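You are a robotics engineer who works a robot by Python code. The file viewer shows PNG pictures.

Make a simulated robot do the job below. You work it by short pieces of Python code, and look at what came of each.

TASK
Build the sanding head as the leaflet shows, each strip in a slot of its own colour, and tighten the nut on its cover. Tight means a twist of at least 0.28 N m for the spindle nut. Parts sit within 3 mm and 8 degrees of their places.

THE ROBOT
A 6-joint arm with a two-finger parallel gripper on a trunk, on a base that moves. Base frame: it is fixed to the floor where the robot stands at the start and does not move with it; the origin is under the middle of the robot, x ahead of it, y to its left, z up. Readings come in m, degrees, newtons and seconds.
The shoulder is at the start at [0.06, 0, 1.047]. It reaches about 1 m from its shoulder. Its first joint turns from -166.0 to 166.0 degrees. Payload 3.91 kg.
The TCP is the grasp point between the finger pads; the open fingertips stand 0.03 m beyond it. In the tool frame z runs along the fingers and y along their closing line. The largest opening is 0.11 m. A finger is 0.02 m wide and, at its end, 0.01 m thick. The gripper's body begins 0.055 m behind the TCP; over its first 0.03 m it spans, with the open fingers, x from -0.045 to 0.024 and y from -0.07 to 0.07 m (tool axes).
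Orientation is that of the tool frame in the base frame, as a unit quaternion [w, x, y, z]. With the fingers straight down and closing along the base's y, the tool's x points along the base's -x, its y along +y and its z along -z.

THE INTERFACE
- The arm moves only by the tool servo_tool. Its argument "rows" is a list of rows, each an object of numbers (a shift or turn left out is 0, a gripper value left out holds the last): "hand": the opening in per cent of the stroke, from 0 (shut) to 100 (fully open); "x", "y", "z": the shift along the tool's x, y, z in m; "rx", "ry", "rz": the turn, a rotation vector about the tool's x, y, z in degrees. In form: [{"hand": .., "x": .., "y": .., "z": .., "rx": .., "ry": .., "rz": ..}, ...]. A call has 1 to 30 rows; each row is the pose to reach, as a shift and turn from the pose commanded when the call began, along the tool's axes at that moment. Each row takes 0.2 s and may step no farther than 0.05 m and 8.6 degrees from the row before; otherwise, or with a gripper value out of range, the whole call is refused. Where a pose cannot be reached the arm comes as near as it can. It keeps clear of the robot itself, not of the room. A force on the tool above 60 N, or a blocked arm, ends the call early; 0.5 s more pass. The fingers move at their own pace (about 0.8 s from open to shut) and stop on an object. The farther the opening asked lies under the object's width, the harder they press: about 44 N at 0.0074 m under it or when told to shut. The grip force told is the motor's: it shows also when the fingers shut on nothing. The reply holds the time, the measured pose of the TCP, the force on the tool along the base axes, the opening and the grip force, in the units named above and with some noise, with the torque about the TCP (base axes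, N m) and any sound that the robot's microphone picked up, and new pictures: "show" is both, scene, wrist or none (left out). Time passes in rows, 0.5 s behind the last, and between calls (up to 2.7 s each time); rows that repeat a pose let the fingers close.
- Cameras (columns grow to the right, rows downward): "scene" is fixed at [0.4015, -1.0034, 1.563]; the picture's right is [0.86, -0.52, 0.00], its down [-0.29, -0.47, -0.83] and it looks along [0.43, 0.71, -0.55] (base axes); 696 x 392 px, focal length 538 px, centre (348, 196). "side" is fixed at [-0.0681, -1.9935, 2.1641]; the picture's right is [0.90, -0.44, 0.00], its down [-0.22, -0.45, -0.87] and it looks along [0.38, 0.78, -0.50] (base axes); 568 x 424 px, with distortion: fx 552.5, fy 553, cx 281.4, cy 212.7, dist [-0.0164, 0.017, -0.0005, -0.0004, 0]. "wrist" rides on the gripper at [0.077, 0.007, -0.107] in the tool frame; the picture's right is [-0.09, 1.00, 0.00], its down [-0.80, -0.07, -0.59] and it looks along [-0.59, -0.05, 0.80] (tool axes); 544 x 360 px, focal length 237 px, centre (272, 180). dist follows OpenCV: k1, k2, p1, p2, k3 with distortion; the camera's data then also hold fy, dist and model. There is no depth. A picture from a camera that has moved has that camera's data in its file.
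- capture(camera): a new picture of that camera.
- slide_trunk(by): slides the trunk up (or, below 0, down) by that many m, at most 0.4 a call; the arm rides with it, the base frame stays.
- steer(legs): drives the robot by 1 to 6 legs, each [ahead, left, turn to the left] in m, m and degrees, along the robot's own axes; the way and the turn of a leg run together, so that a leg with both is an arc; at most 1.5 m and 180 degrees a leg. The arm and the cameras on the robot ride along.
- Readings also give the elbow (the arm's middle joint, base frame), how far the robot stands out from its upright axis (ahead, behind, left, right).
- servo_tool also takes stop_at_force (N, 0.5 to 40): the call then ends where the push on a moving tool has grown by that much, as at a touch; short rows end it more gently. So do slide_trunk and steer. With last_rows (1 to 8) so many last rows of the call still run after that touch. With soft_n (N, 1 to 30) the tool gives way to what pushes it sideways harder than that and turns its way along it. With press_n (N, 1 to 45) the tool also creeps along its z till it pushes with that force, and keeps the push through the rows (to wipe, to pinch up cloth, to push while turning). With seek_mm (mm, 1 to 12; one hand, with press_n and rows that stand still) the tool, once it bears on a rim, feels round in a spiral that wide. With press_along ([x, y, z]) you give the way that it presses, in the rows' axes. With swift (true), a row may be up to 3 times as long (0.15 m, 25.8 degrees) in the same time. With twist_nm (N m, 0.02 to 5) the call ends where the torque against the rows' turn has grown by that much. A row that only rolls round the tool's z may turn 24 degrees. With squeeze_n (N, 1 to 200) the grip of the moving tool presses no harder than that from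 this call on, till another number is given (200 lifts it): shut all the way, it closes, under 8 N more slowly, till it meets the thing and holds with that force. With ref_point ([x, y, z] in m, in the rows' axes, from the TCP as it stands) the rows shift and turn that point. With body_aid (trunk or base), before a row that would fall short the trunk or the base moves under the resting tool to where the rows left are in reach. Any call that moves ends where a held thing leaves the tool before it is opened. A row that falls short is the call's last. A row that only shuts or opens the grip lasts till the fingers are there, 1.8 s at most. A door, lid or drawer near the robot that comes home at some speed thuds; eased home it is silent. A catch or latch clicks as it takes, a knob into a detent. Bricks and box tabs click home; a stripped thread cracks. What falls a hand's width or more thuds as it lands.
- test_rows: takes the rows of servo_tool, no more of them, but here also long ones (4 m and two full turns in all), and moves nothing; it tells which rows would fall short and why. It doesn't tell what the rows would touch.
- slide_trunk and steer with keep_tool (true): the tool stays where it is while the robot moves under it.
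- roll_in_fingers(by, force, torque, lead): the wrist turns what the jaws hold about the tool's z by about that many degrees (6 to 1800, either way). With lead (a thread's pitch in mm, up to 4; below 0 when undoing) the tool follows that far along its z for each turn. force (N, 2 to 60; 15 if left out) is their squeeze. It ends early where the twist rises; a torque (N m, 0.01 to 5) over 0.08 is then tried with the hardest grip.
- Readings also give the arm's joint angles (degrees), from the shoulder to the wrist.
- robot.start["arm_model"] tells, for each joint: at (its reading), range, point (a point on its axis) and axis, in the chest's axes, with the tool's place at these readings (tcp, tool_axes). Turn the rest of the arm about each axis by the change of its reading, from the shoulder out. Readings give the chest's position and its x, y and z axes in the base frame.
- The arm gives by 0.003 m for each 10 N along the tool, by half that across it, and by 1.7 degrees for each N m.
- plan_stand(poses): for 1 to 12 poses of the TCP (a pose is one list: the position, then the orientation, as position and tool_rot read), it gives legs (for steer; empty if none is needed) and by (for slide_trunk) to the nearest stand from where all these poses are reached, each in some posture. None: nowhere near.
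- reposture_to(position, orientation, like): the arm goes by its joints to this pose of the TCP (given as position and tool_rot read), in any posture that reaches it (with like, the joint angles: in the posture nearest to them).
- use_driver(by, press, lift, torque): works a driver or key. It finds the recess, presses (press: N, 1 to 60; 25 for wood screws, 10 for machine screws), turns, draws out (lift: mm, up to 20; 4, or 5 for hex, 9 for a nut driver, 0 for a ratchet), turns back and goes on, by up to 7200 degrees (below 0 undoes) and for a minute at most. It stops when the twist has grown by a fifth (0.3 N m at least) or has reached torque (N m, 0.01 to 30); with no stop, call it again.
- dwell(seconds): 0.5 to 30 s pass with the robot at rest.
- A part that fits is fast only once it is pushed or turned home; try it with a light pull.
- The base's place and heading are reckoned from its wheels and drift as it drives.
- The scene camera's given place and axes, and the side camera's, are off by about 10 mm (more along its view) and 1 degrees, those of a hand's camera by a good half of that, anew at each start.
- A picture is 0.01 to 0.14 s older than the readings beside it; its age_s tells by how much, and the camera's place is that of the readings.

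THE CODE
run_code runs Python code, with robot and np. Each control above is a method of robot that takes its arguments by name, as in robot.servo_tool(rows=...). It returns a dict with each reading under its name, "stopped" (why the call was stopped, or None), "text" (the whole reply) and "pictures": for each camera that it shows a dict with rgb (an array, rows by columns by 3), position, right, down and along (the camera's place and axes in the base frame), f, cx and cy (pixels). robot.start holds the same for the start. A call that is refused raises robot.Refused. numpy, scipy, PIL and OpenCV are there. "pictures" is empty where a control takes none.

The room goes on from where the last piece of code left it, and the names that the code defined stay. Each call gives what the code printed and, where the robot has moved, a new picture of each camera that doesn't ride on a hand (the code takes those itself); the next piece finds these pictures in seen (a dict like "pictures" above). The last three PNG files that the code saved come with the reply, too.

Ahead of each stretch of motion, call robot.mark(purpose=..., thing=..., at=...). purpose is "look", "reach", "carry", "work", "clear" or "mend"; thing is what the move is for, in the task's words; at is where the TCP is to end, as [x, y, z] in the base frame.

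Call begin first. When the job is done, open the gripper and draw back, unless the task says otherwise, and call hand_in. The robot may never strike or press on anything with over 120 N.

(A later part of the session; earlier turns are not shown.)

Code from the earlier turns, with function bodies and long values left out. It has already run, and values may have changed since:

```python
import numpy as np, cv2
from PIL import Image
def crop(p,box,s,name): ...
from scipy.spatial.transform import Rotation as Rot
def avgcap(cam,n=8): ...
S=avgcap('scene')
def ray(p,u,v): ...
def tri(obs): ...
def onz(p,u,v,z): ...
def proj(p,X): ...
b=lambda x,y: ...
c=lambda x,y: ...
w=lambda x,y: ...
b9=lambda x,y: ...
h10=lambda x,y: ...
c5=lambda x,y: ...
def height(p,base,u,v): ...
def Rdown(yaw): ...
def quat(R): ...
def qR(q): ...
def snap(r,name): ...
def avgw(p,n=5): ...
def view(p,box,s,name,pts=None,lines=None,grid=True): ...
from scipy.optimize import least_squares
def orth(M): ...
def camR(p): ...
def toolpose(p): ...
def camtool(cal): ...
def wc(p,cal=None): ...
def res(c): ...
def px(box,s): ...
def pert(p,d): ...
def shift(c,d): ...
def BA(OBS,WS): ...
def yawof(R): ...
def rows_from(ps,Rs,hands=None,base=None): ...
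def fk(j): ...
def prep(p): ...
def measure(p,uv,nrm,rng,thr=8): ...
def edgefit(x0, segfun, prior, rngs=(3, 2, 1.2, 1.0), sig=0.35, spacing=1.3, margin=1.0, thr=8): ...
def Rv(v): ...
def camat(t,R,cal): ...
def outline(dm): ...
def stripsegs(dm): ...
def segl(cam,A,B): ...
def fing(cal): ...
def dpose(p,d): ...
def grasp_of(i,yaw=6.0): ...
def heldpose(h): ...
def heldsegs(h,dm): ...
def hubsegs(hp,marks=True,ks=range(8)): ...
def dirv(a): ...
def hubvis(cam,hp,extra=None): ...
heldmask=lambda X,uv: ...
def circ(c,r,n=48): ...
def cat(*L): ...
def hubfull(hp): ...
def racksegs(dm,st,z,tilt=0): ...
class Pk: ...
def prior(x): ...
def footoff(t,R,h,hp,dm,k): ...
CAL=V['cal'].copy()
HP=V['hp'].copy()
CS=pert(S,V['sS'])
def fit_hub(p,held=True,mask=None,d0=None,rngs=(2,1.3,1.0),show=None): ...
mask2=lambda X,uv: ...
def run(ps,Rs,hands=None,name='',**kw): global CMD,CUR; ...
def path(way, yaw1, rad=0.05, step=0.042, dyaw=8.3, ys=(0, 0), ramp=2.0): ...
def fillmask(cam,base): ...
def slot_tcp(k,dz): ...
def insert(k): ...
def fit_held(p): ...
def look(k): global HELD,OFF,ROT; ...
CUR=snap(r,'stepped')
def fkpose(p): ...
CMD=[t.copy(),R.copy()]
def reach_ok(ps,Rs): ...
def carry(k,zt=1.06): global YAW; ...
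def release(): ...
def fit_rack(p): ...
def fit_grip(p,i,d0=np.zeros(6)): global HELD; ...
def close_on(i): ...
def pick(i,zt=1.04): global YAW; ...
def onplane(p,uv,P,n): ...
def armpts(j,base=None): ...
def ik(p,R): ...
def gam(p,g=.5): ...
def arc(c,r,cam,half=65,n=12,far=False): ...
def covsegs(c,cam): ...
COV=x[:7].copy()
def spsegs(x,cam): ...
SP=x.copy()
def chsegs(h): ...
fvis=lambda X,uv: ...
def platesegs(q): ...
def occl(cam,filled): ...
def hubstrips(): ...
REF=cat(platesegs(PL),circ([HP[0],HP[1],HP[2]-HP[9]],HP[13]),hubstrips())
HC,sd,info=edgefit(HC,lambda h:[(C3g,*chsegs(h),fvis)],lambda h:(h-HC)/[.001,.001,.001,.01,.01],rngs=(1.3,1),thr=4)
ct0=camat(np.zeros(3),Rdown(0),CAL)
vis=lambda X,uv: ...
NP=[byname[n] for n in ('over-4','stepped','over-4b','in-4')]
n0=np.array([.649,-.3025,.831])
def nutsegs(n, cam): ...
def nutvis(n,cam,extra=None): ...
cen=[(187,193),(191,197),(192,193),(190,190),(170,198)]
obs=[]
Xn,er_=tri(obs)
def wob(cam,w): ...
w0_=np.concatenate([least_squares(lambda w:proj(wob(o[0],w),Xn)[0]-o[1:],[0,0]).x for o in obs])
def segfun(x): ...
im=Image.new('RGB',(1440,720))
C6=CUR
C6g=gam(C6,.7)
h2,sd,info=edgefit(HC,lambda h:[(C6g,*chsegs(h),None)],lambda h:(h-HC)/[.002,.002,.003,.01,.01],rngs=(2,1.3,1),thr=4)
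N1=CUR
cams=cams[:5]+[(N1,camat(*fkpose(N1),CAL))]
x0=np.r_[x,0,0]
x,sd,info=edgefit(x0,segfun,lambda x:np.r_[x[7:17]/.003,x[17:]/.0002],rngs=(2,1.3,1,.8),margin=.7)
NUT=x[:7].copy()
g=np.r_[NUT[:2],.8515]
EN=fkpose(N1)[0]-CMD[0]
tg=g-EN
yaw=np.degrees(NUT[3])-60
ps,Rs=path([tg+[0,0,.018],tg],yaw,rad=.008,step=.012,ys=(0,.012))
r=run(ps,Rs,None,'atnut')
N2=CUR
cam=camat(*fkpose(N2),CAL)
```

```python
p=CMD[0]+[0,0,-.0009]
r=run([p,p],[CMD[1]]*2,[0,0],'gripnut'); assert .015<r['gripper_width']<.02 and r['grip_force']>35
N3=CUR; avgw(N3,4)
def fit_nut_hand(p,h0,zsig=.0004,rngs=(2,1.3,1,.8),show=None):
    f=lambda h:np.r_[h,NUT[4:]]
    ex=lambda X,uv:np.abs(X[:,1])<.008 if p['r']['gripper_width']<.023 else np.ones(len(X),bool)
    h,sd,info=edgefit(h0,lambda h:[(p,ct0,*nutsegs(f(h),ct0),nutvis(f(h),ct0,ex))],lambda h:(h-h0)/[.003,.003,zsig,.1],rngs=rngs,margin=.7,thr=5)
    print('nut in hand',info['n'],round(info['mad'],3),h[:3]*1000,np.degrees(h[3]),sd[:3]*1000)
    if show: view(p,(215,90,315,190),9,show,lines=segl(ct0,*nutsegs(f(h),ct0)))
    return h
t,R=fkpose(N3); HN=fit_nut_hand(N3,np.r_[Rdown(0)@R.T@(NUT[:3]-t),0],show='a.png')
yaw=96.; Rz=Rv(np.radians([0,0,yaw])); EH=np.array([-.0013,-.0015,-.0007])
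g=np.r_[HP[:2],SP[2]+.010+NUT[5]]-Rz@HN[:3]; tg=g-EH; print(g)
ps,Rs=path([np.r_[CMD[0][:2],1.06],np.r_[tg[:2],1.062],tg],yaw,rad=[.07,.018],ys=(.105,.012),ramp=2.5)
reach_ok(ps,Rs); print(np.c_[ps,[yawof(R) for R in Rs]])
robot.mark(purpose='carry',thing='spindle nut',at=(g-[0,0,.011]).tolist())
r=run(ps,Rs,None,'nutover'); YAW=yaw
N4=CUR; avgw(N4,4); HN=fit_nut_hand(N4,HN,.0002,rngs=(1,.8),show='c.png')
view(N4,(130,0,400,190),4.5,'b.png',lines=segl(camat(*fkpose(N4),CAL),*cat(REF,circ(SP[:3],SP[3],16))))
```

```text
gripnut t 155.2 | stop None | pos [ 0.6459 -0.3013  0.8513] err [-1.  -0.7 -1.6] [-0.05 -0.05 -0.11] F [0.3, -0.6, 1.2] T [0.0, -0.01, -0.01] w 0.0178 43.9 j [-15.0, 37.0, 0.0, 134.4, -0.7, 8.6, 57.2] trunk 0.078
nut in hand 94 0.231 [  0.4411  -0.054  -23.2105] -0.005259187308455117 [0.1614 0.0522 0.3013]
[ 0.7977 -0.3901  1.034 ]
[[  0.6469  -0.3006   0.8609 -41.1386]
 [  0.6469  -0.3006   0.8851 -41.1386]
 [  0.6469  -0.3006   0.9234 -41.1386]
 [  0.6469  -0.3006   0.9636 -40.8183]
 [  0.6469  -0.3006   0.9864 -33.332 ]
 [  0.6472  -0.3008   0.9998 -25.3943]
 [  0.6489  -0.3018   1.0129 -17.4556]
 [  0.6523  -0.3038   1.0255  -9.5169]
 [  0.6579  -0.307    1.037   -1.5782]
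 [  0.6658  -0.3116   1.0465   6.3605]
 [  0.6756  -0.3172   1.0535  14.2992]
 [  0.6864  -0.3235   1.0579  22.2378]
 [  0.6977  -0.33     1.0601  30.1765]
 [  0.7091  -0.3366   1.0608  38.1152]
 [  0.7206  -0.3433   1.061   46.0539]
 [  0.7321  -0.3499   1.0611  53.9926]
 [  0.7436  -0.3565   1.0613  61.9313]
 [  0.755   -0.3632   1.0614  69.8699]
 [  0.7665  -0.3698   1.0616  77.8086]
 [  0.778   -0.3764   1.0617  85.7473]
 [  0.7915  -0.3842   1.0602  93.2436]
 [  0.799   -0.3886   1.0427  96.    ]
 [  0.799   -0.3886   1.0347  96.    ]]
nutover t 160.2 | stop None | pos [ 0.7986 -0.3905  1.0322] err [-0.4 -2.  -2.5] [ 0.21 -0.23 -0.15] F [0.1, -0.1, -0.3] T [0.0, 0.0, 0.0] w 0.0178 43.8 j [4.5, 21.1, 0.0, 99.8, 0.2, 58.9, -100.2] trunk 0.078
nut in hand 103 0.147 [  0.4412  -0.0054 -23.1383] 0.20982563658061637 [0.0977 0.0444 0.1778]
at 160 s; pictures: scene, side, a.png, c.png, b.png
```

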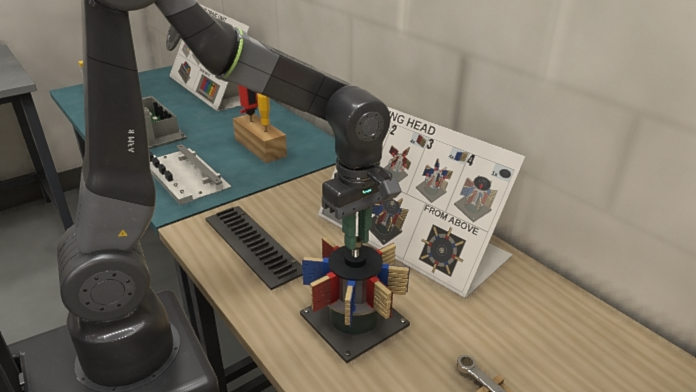

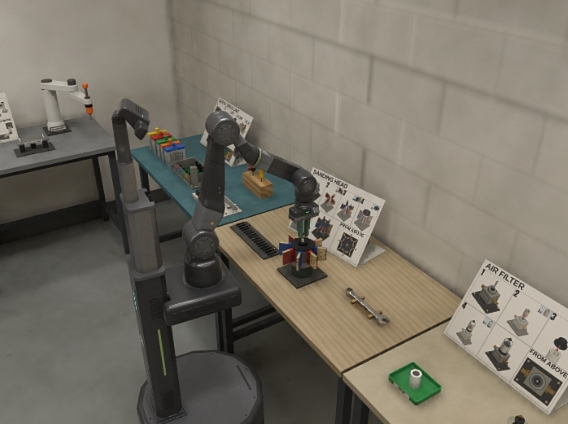

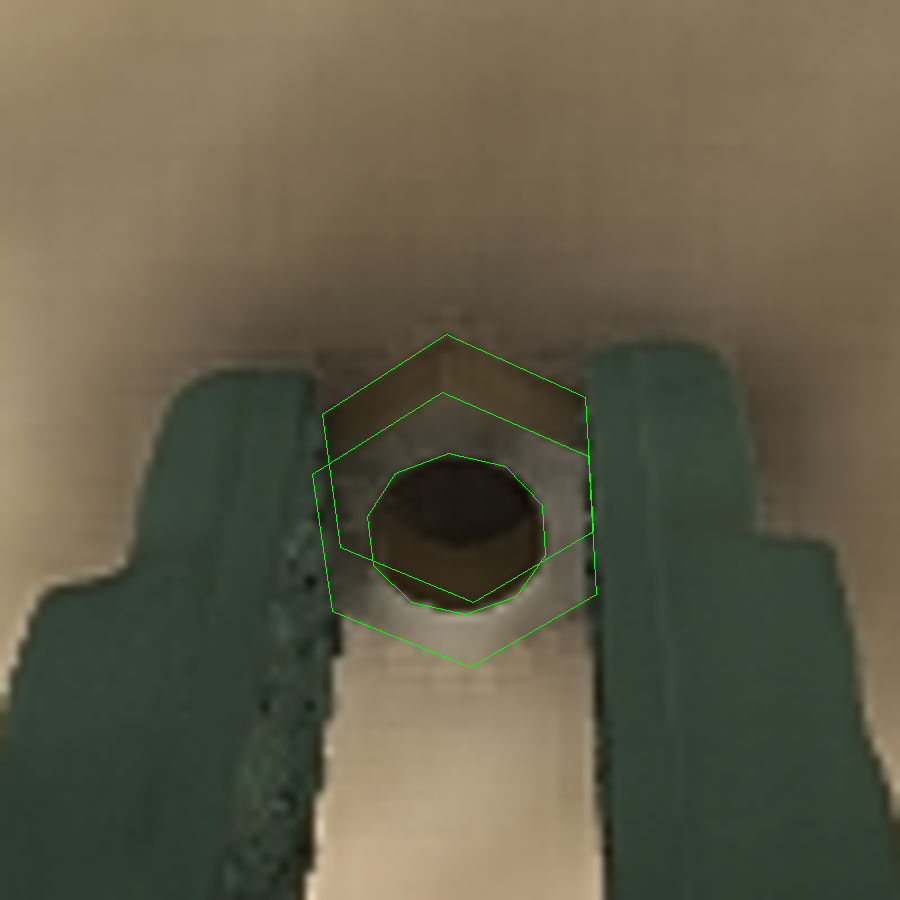

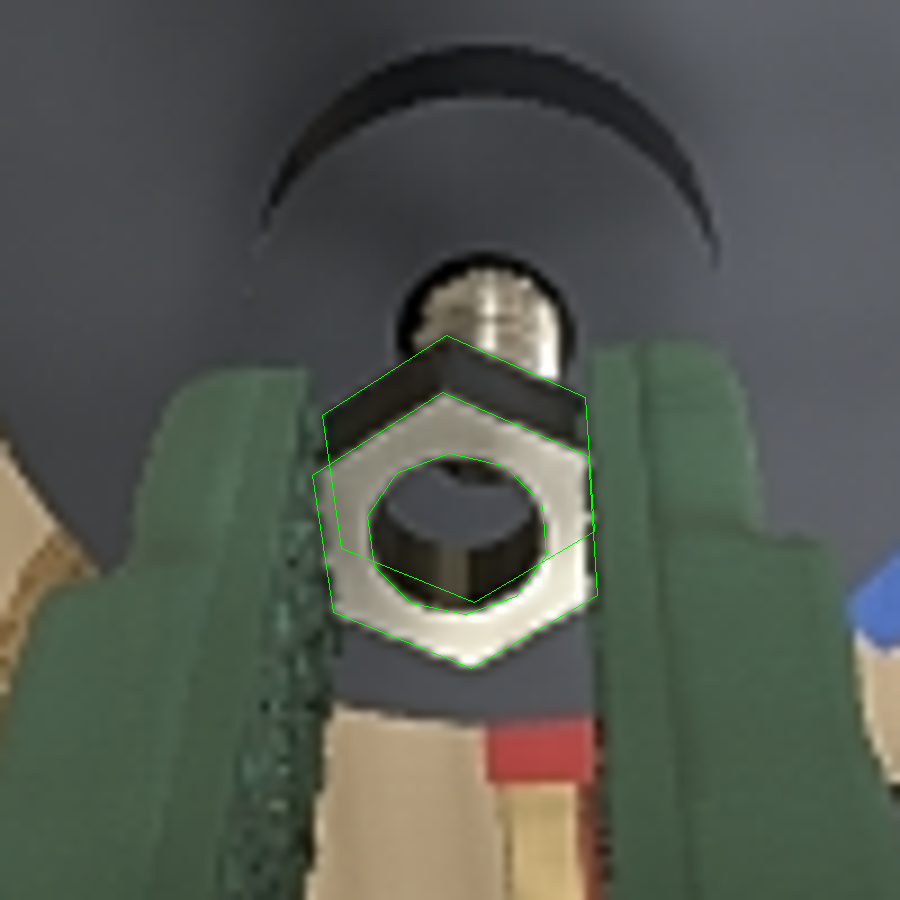

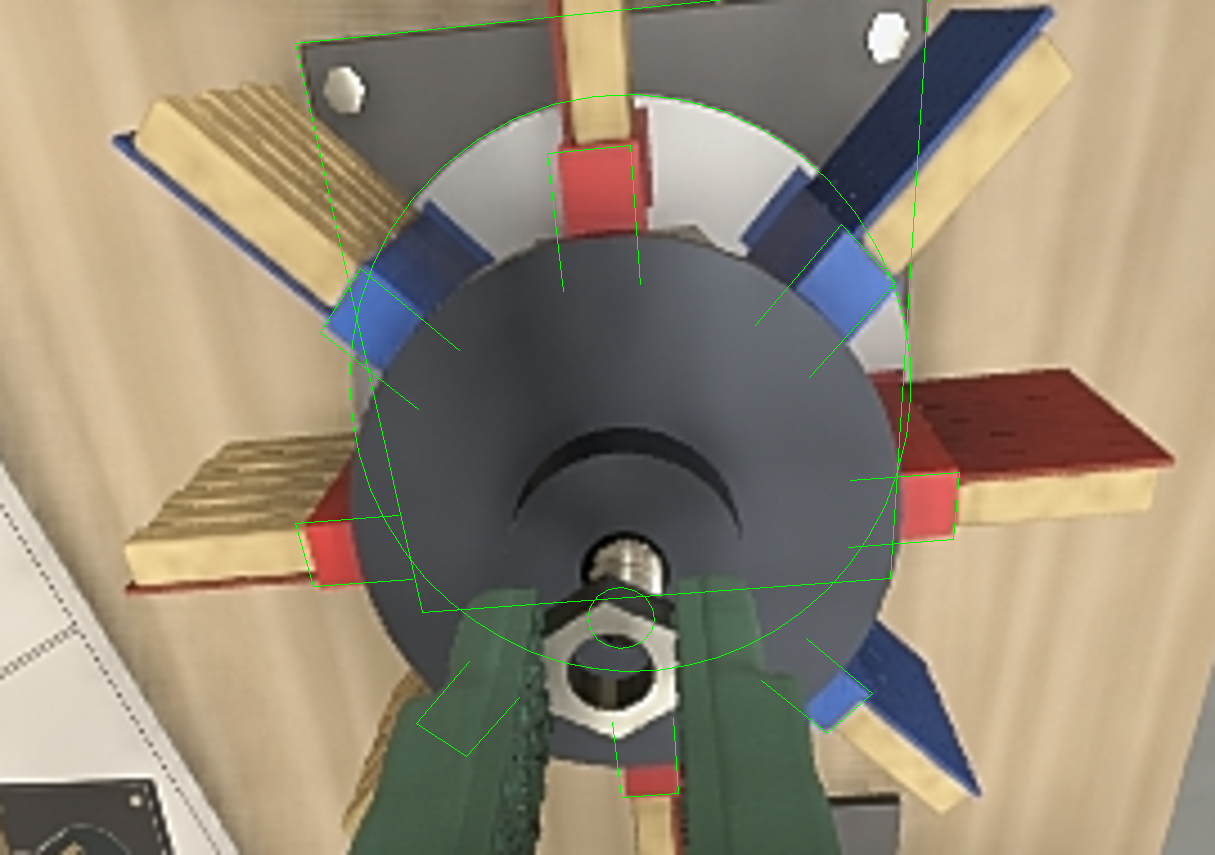

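```python
COVH=np.r_[HP[:2],HP[2]+.0061,COV[3:]]
def fit_head(p,d0=None,show=None,rngs=(2.5,1.5,1)):
    pg=gam(p,.8); c=camat(*fkpose(p),CAL); oc=occl(c,range(8))
    poly=proj(c,circ(COVH[:3],COV[3]+.002)[0]).astype(np.float32)
    v1=lambda X,uv:oc(X,uv)&np.array([cv2.pointPolygonTest(poly,(float(a),float(b_)),False)<0 for a,b_ in uv])
    v2=lambda X,uv:uv[:,1]<123
    cs_=covsegs(COVH,c)
    sf=lambda d:[(pg,camat(*dpose(p,d),CAL),*REF,v1),(pg,camat(*dpose(p,d),CAL),cs_[0]+d[6:9],cs_[1]+d[6:9],v2)]
    d,sd,info=edgefit(np.zeros(9) if d0 is None else d0,sf,lambda d:d/[.002,.002,.0006,.0015,.0015,.003,.0003,.0003,.0005],rngs=rngs,thr=5)
    print('head',info['n'],round(info['mad'],3),d*1000); p['pose']=dpose(p,d); p['d']=d
    if show: view(pg,(150,20,390,190),5,show,lines=sum([segl(*q[1:4]) for q in sf(d)],[])+segl(camat(*p['pose'],CAL),*circ(SP[:3],SP[3],16)))
    return p['pose']
t,R=fit_head(N4,show='b.png')
OFFN=t+R@Rdown(0).T@(HN[:3]-[0,0,NUT[5]])-SP[:3]; print('nut bottom - spindle top',OFFN*1000,Rot.from_matrix(R@Rdown(96).T).as_rotvec(degrees=True))
Sn=avgcap('scene',3); nw=np.r_[t+R@Rdown(0).T@HN[:3],np.radians(96),NUT[4:]]
im=Image.new('RGB',(1120,700)); im.paste(view(Sn,(336,220,376,270),14,None),(0,0)); im.paste(view(Sn,(336,220,376,270),14,None,lines=segl(CS,*nutsegs(nw,CS))),(560,0)); im.save('a.png')
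```

```text
head 440 0.279 [ 1.0164  0.3619  0.5206 -3.8519  3.8543  7.663   0.4086 -0.5087  0.6062]
nut bottom - spindle top [ 1.8794 -0.0944  8.8057] [-0.015  -0.0089  0.2887]
at 160 s; pictures: b.png, a.png
```

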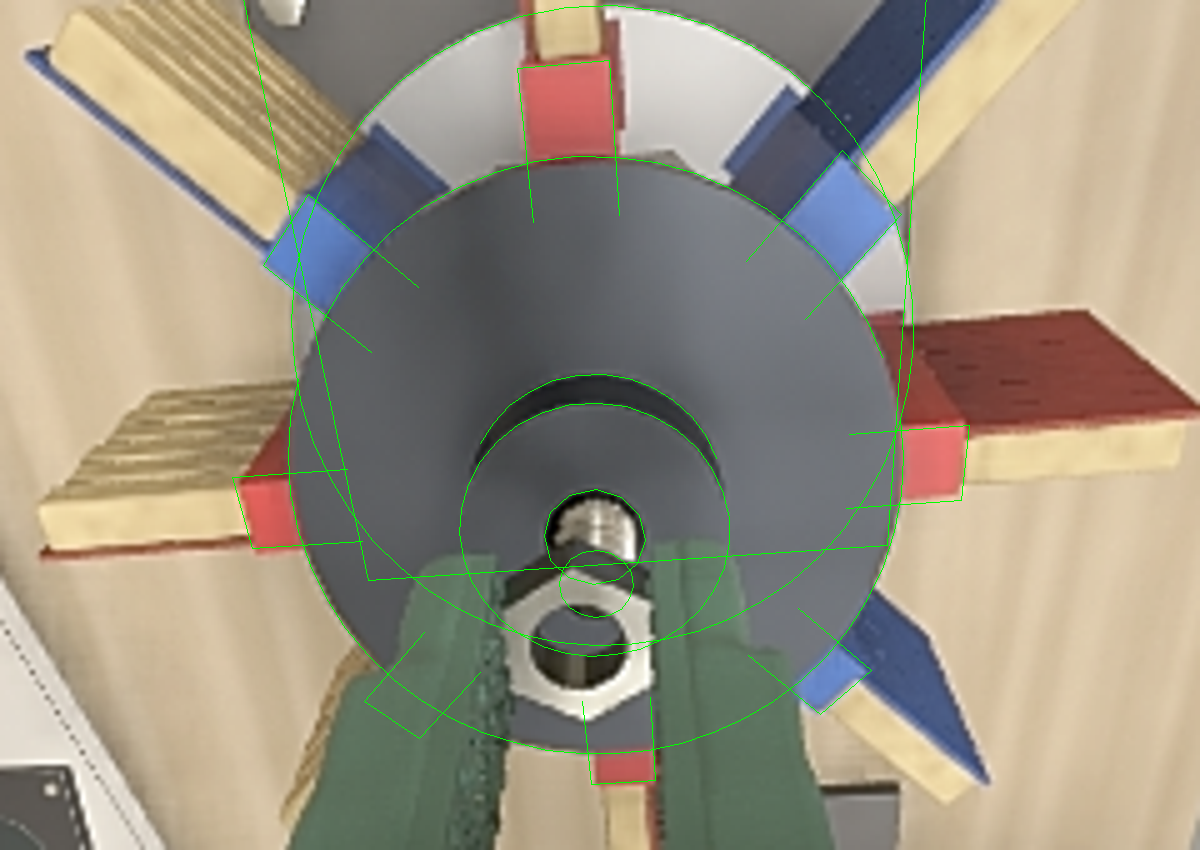

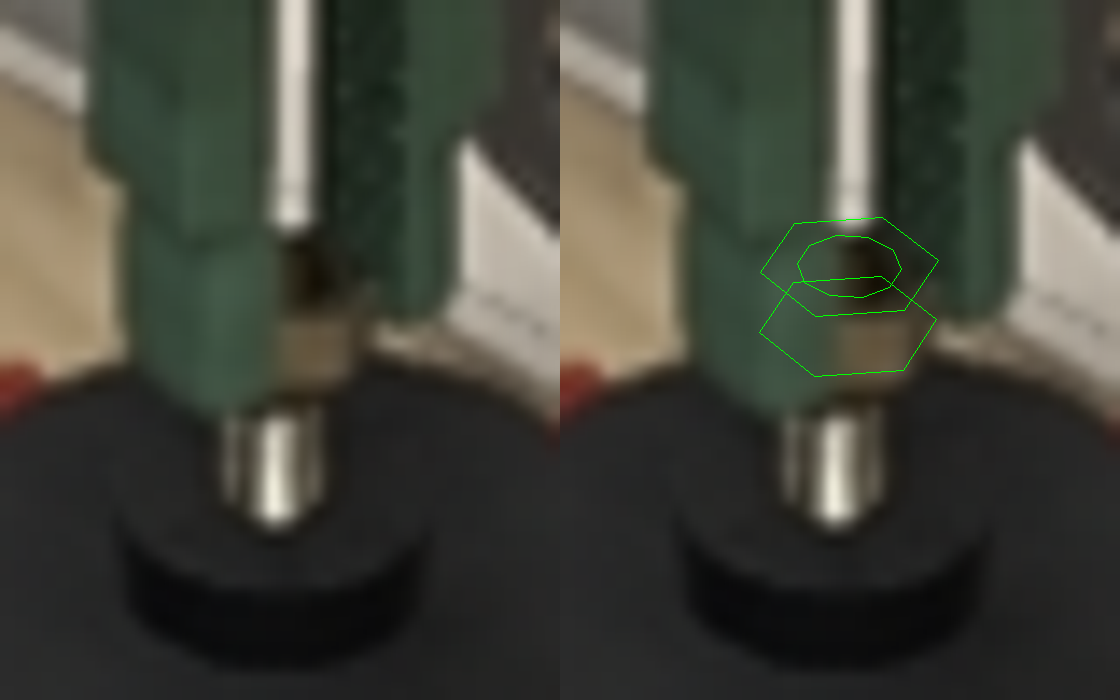

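```python
cor=np.array([-.0017,.0001,0]); p0=CMD[0].copy()
zs=[.002,.0045,.0065,.008,.0092,.0104,.0116,.0128,.014,.0152,.0164]
ps=[p0+cor*min(1,.7+.3*i)+[0,0,-z] for i,z in enumerate(zs)]
r=run(ps,[CMD[1]]*len(ps),None,'nutdown',stop_at_force=4)
N5=CUR; avgw(N5,4); HN=fit_nut_hand(N5,HN,.0002,rngs=(1,.8),show='c.png')
t,R=fit_head(N5,N4['d'],show='b.png')
OFFN=t+R@Rdown(0).T@(HN[:3]-[0,0,NUT[5]])-SP[:3]; print('nut bottom - spindle top',OFFN*1000)
```

```text
nutdown t 163.1 | stop stopped in row 11: the force on the tool changed by as much as was asked; the commanded pose now lies on the row's line, as far along as the tool got | pos [ 0.7968 -0.39    1.0162] err [-0.5 -1.5 -1. ] [ 0.12 -0.22 -0.1 ] F [0.4, -0.5, -1.9] T [-0.07, -0.04, -0.01] w 0.0178 43.7 j [4.4, 22.4, 0.0, 101.3, 0.1, 56.1, -100.1] trunk 0.078
nut in hand 103 0.155 [  0.295   -0.0454 -23.2258] -0.08897315825911252 [0.0997 0.046  0.1792]
head 418 0.218 [ 0.9336 -0.0613  0.1122 -5.4662  2.2175  8.1597  0.2967 -0.4886  0.1556]
nut bottom - spindle top [ 0.1218 -0.2465 -7.7144]
at 163 s; pictures: scene, side, c.png, b.png
```

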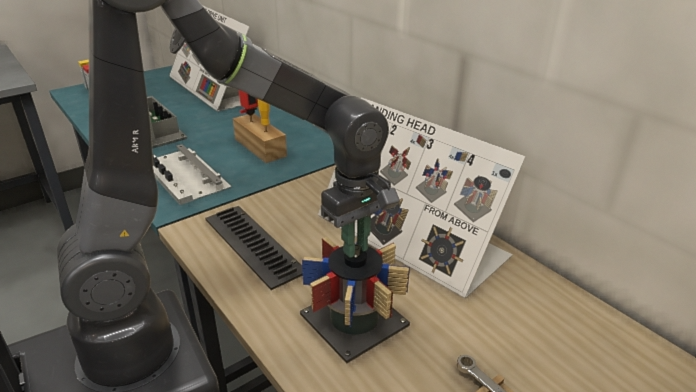

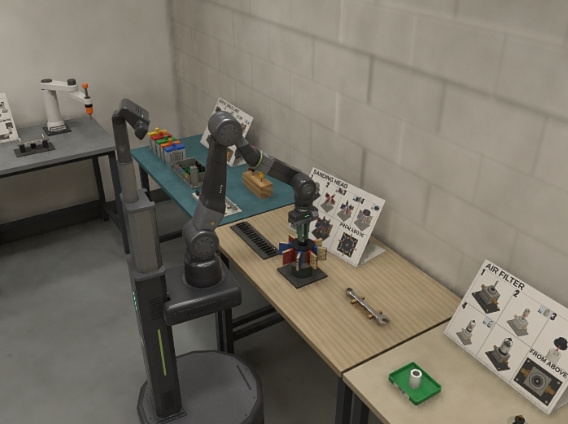

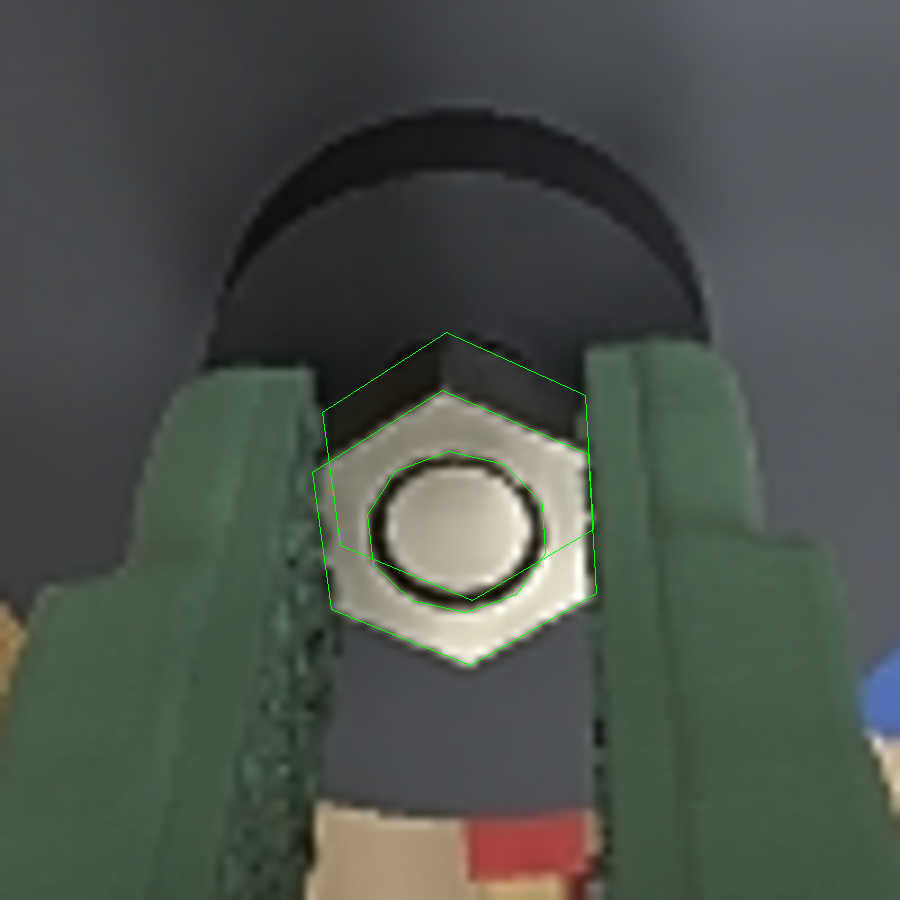

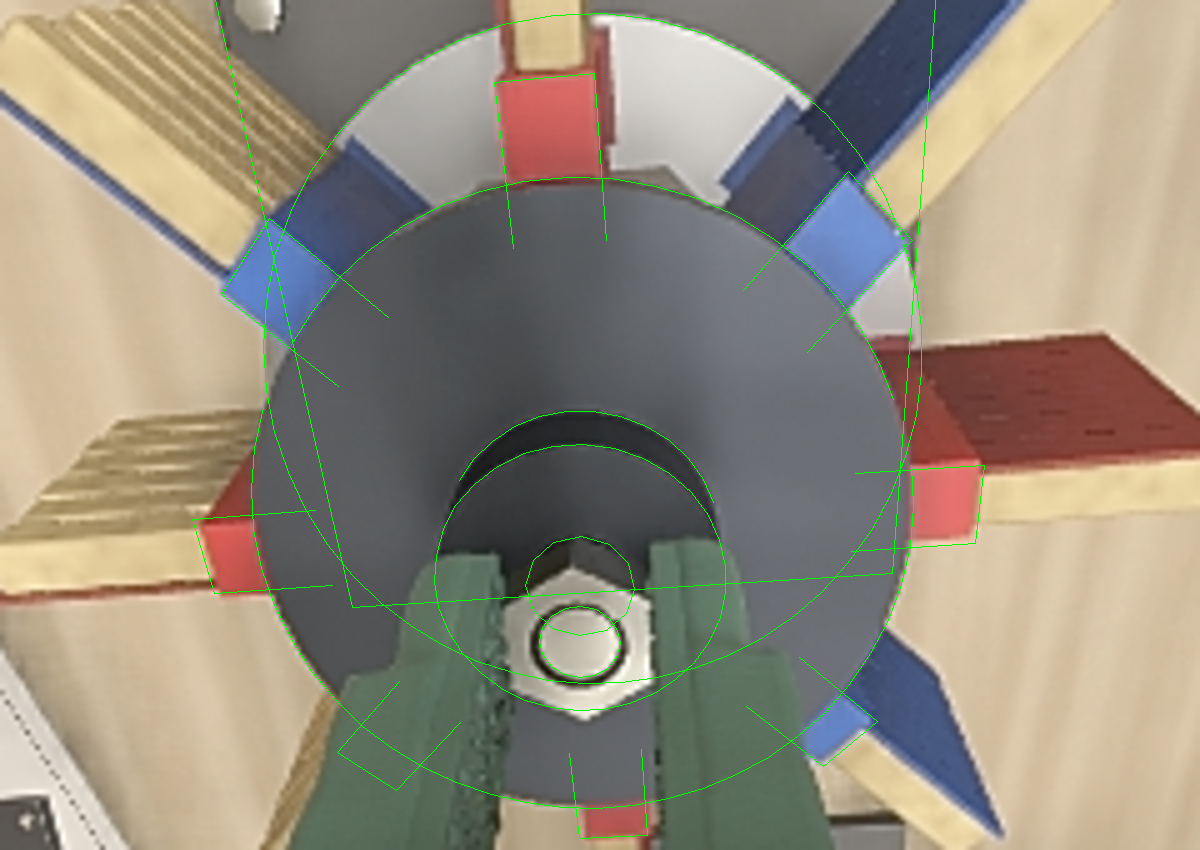

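```python
robot.mark(purpose='work',thing='spindle nut',at=[float(HP[0]),float(HP[1]),1.009])
angs=[10]+list(10+22*np.arange(1,11))+[240]
ps=[CMD[0]]*len(angs); Rs=[Rdown(YAW-a) for a in angs]
rows=[dict(rz=float(a)) for a in angs]
print(robot.test_rows(rows=rows)['text'])
r=robot.servo_tool(rows=rows,press_n=3,twist_nm=0.25,show='wrist'); print(r['text'])
CUR=N6=snap(r,'turn1'); avgw(N6,4); print(fkpose(N6)[0],yawof(fkpose(N6)[1]))
HN2=fit_nut_hand(N6,HN,.0005,rngs=(1.5,1,.8),show='c.png')
t,R=fit_head(N6,show='b.png')
print('nut bottom - spindle top',(t+R@Rdown(0).T@(HN2[:3]-[0,0,NUT[5]])-SP[:3])*1000)
```

```text
every row is in reach
t: 166.1
position: [0.7981, -0.39, 1.0155]
tool_rot: [0.001, 0.951, 0.309, 0.0]
wrist_force: [1.7, 2.2, 1.3]
torque: [-0.01, 0.02, 0.01]
gripper_width: 0.0178
grip_force: 43.9
joint angles: [4.4, 22.6, 0.0, 101.2, 0.0, 56.1, 140.1]
elbow: [0.5324, -0.3044, 1.4647]
joints allow a turn about the tool's z of: [30.0, -310.0]
trunk travel left (down, up): [-0.462, 0.078]
robot x, y, heading: [0.3517, -0.2985, 0.5]
stands out: [0.539, 0.28, 0.28, 0.28]
chest position: [0.3531, -0.2986, 1.0468]
chest axes: [[1.0, 0.008, -0.0009], [-0.008, 1.0, 0.0], [0.0009, 0.0, 1.0]]
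[ 0.7975 -0.3904  1.0154] -144.24708625548948
nut in hand 101 0.151 [  0.2639  -0.0033 -23.1802] 0.0013183326899530434 [0.1682 0.0504 0.3151]
head 449 0.272 [ 0.9577  0.5559 -0.6814  2.0773 -0.5107  1.4113  0.8841 -0.3623 -0.233 ]
nut bottom - spindle top [ 0.6146 -0.2944 -9.2562]
at 166 s; pictures: scene, side, c.png, b.png
```

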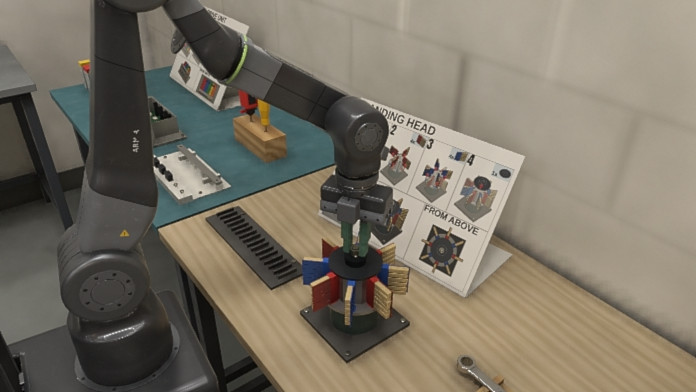

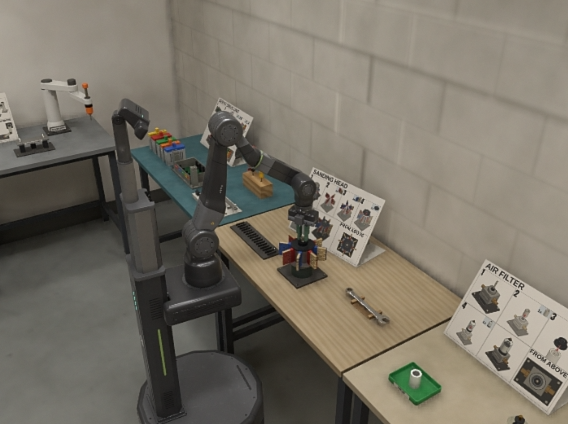

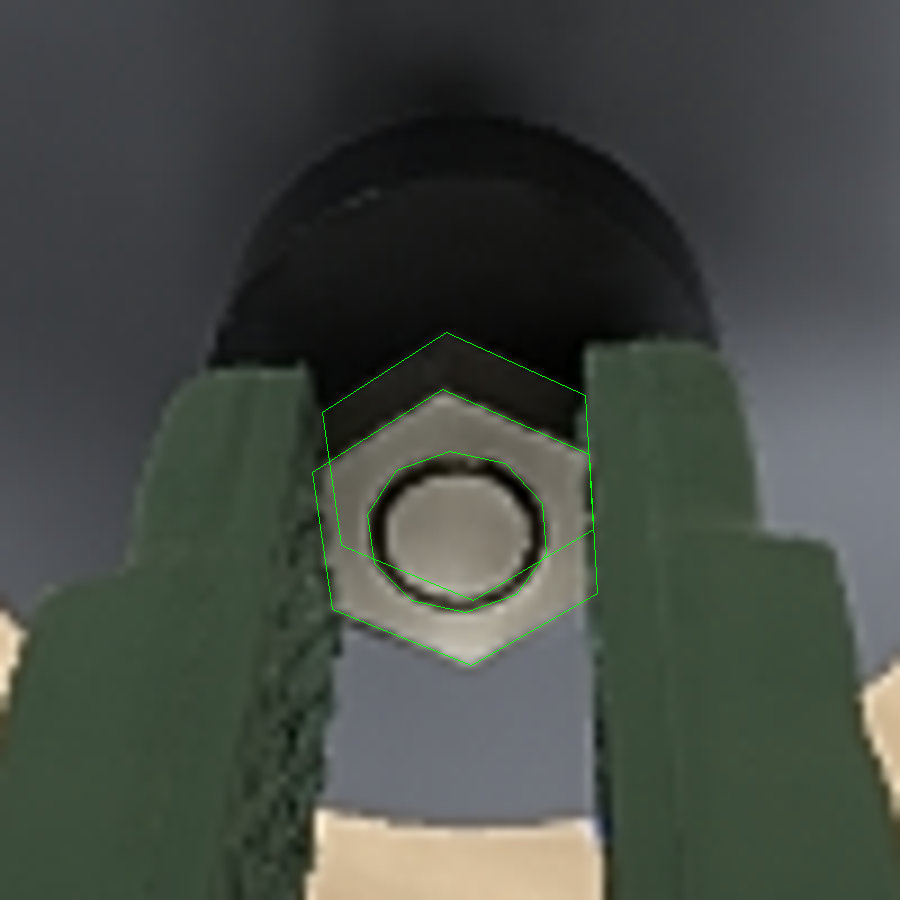

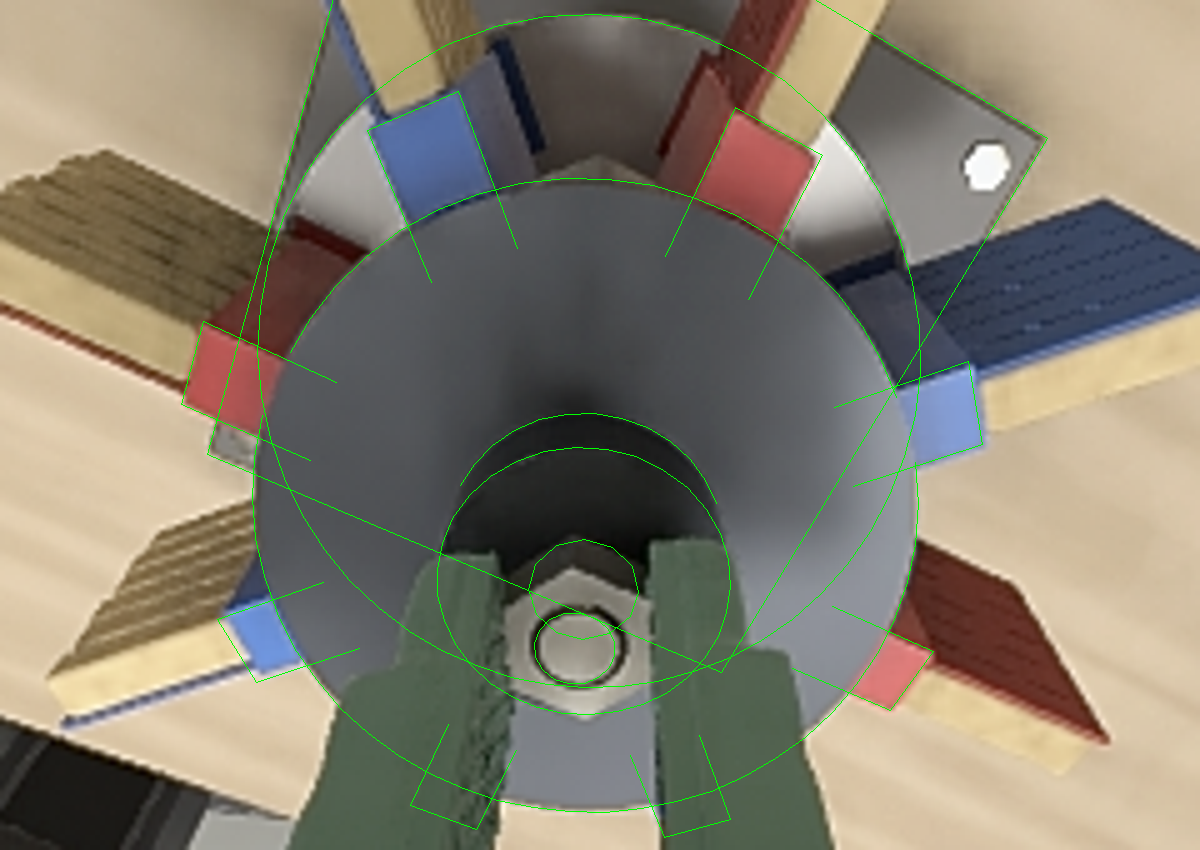

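```python
r=robot.roll_in_fingers(by=720,force=15,torque=0.4,lead=1.75); print(r['text'])
CUR=N7=snap(r,'roll1'); avgw(N7,4); print(fkpose(N7)[0],yawof(fkpose(N7)[1]))
t,R=fit_head(N7,show='b.png')
view(N7,(215,90,315,190),9,'c.png',lines=segl(ct0,*nutsegs(np.r_[HN,NUT[4:]],ct0)))
Sn=avgcap('scene',3); view(gam(Sn,.7),(336,225,376,275),14,'a.png')
```

```text
t: 197.2
position: [0.7974, -0.3903, 1.013]
tool_rot: [0.001, 0.953, 0.303, -0.005]
wrist_force: [-0.5, 0.3, -0.5]
mean force: [0.33, -0.31, -1.2]
torque: [-0.03, -0.02, 0.0]
gripper_width: 0.0296
grip_force: 0.0
joint angles: [4.2, 23.0, 0.0, 101.4, -0.4, 56.0, 141.4]
elbow: [0.5332, -0.3058, 1.4606]
trunk travel left (down, up): [-0.462, 0.078]
robot x, y, heading: [0.3518, -0.2984, 0.5]
stands out: [0.54, 0.28, 0.28, 0.28]
chest position: [0.353, -0.2988, 1.0468]
chest axes: [[1.0, 0.0081, -0.0007], [-0.0081, 1.0, 0.0002], [0.0007, -0.0002, 1.0]]
fingers rolled: 720.0
strokes: 5
[ 0.7966 -0.3902  1.0121] -145.1220034343062
head 456 0.261 [ 1.2295  0.3634 -0.3774  2.3765 -2.2326 -1.0914  0.861  -0.3653 -0.2423]
at 197 s; pictures: scene, side, b.png, c.png, a.png
```

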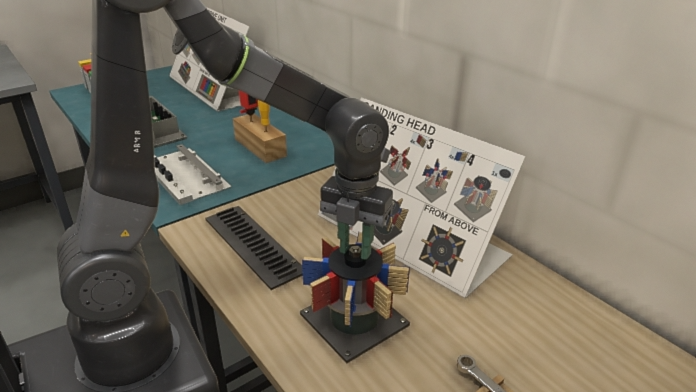

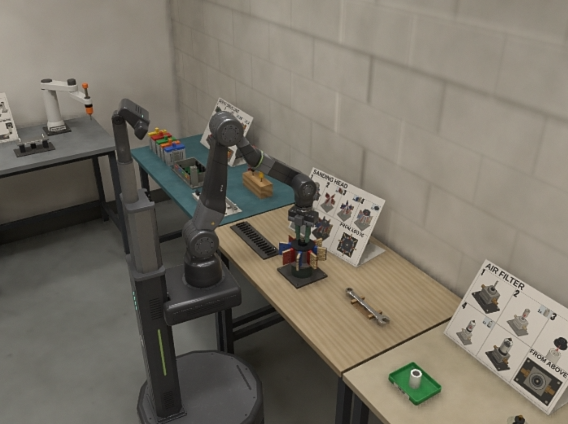

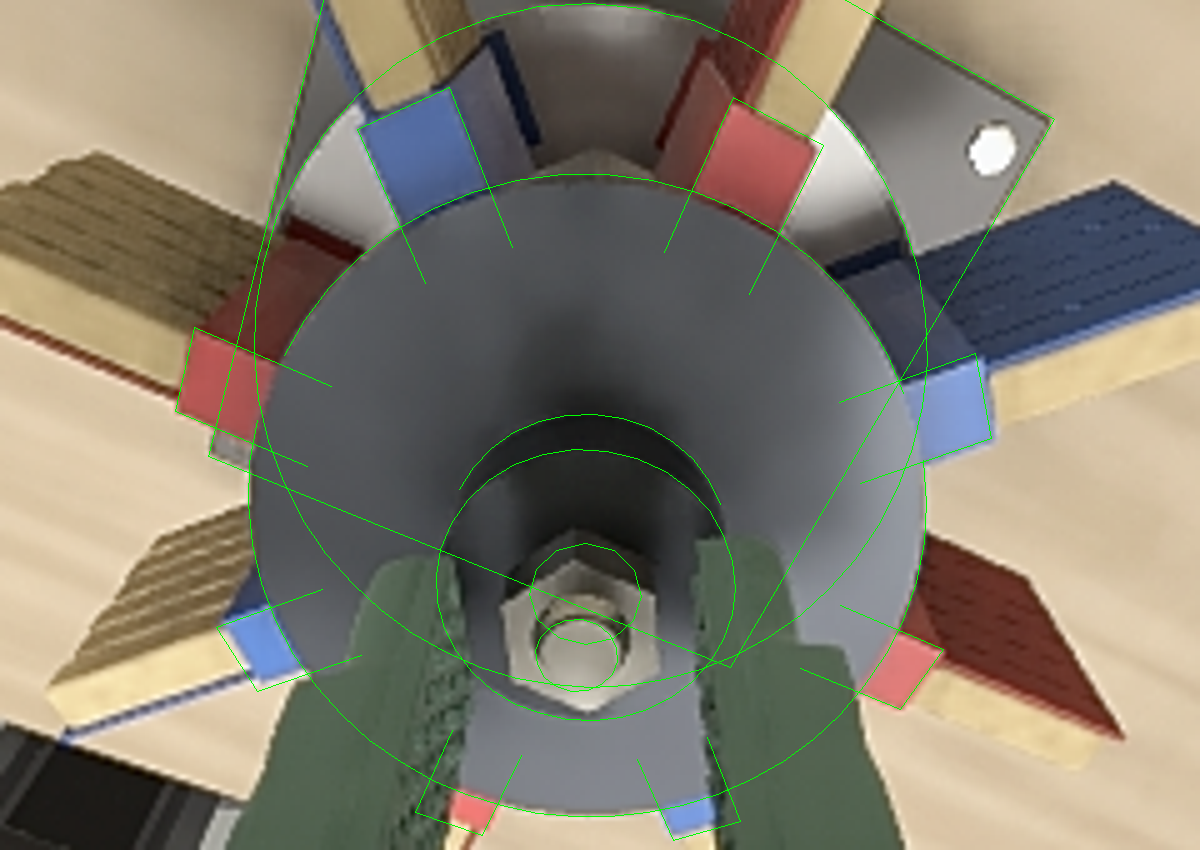

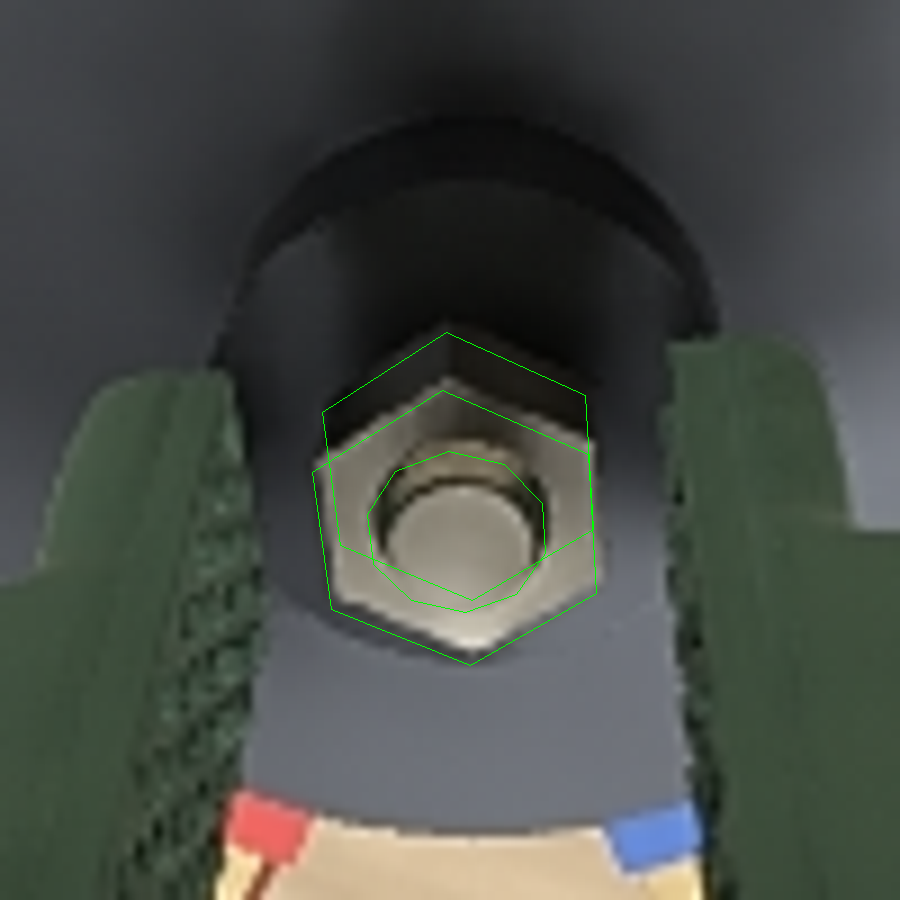

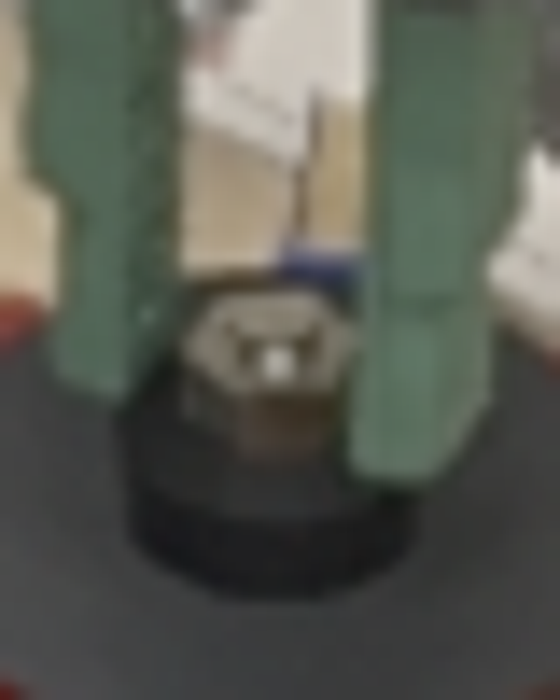

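```python
r=robot.roll_in_fingers(by=900,force=15,torque=0.4,lead=1.75); print(r['text'])
CUR=N8=snap(r,'roll2'); avgw(N8,4); print(fkpose(N8)[0],yawof(fkpose(N8)[1]))
t,R=fit_head(N8,show='b.png')
view(N8,(215,90,315,190),9,'c.png',lines=segl(ct0,*nutsegs(np.r_[HN,NUT[4:]],ct0)))
Sn=avgcap('scene',3); view(gam(Sn,.7),(336,225,376,275),14,'a.png')
```

```text
t: 246.3
position: [0.7986, -0.3902, 1.0095]
tool_rot: [-0.008, -0.002, 1.0, -0.002]
wrist_force: [0.6, -0.6, -0.6]
mean force: [-0.1, -0.4, 0.69]
torque: [0.05, 0.0, 0.01]
gripper_width: 0.0296
grip_force: 0.0
joint angles: [4.1, 23.6, 0.0, 101.2, -0.4, 56.0, -3.6]
elbow: [0.5367, -0.3065, 1.4602]
trunk travel left (down, up): [-0.462, 0.078]
robot x, y, heading: [0.3517, -0.2985, 0.5]
stands out: [0.5, 0.28, 0.28, 0.28]
chest position: [0.353, -0.2988, 1.0468]
chest axes: [[1.0, 0.0081, -0.0007], [-0.0081, 1.0, 0.0002], [0.0007, -0.0002, 1.0]]
fingers rolled: 680.0
strokes: 8
stopped: it turns too hard, or the strokes slip, at about 0.31 N m
[ 0.798  -0.3896  1.0089] -0.022339346673803457
head 430 0.254 [-0.1732  0.2974 -0.1502  1.5826  2.9471  6.6489 -0.3012 -0.1183 -0.1349]
at 246 s; pictures: scene, side, b.png, c.png, a.png
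```

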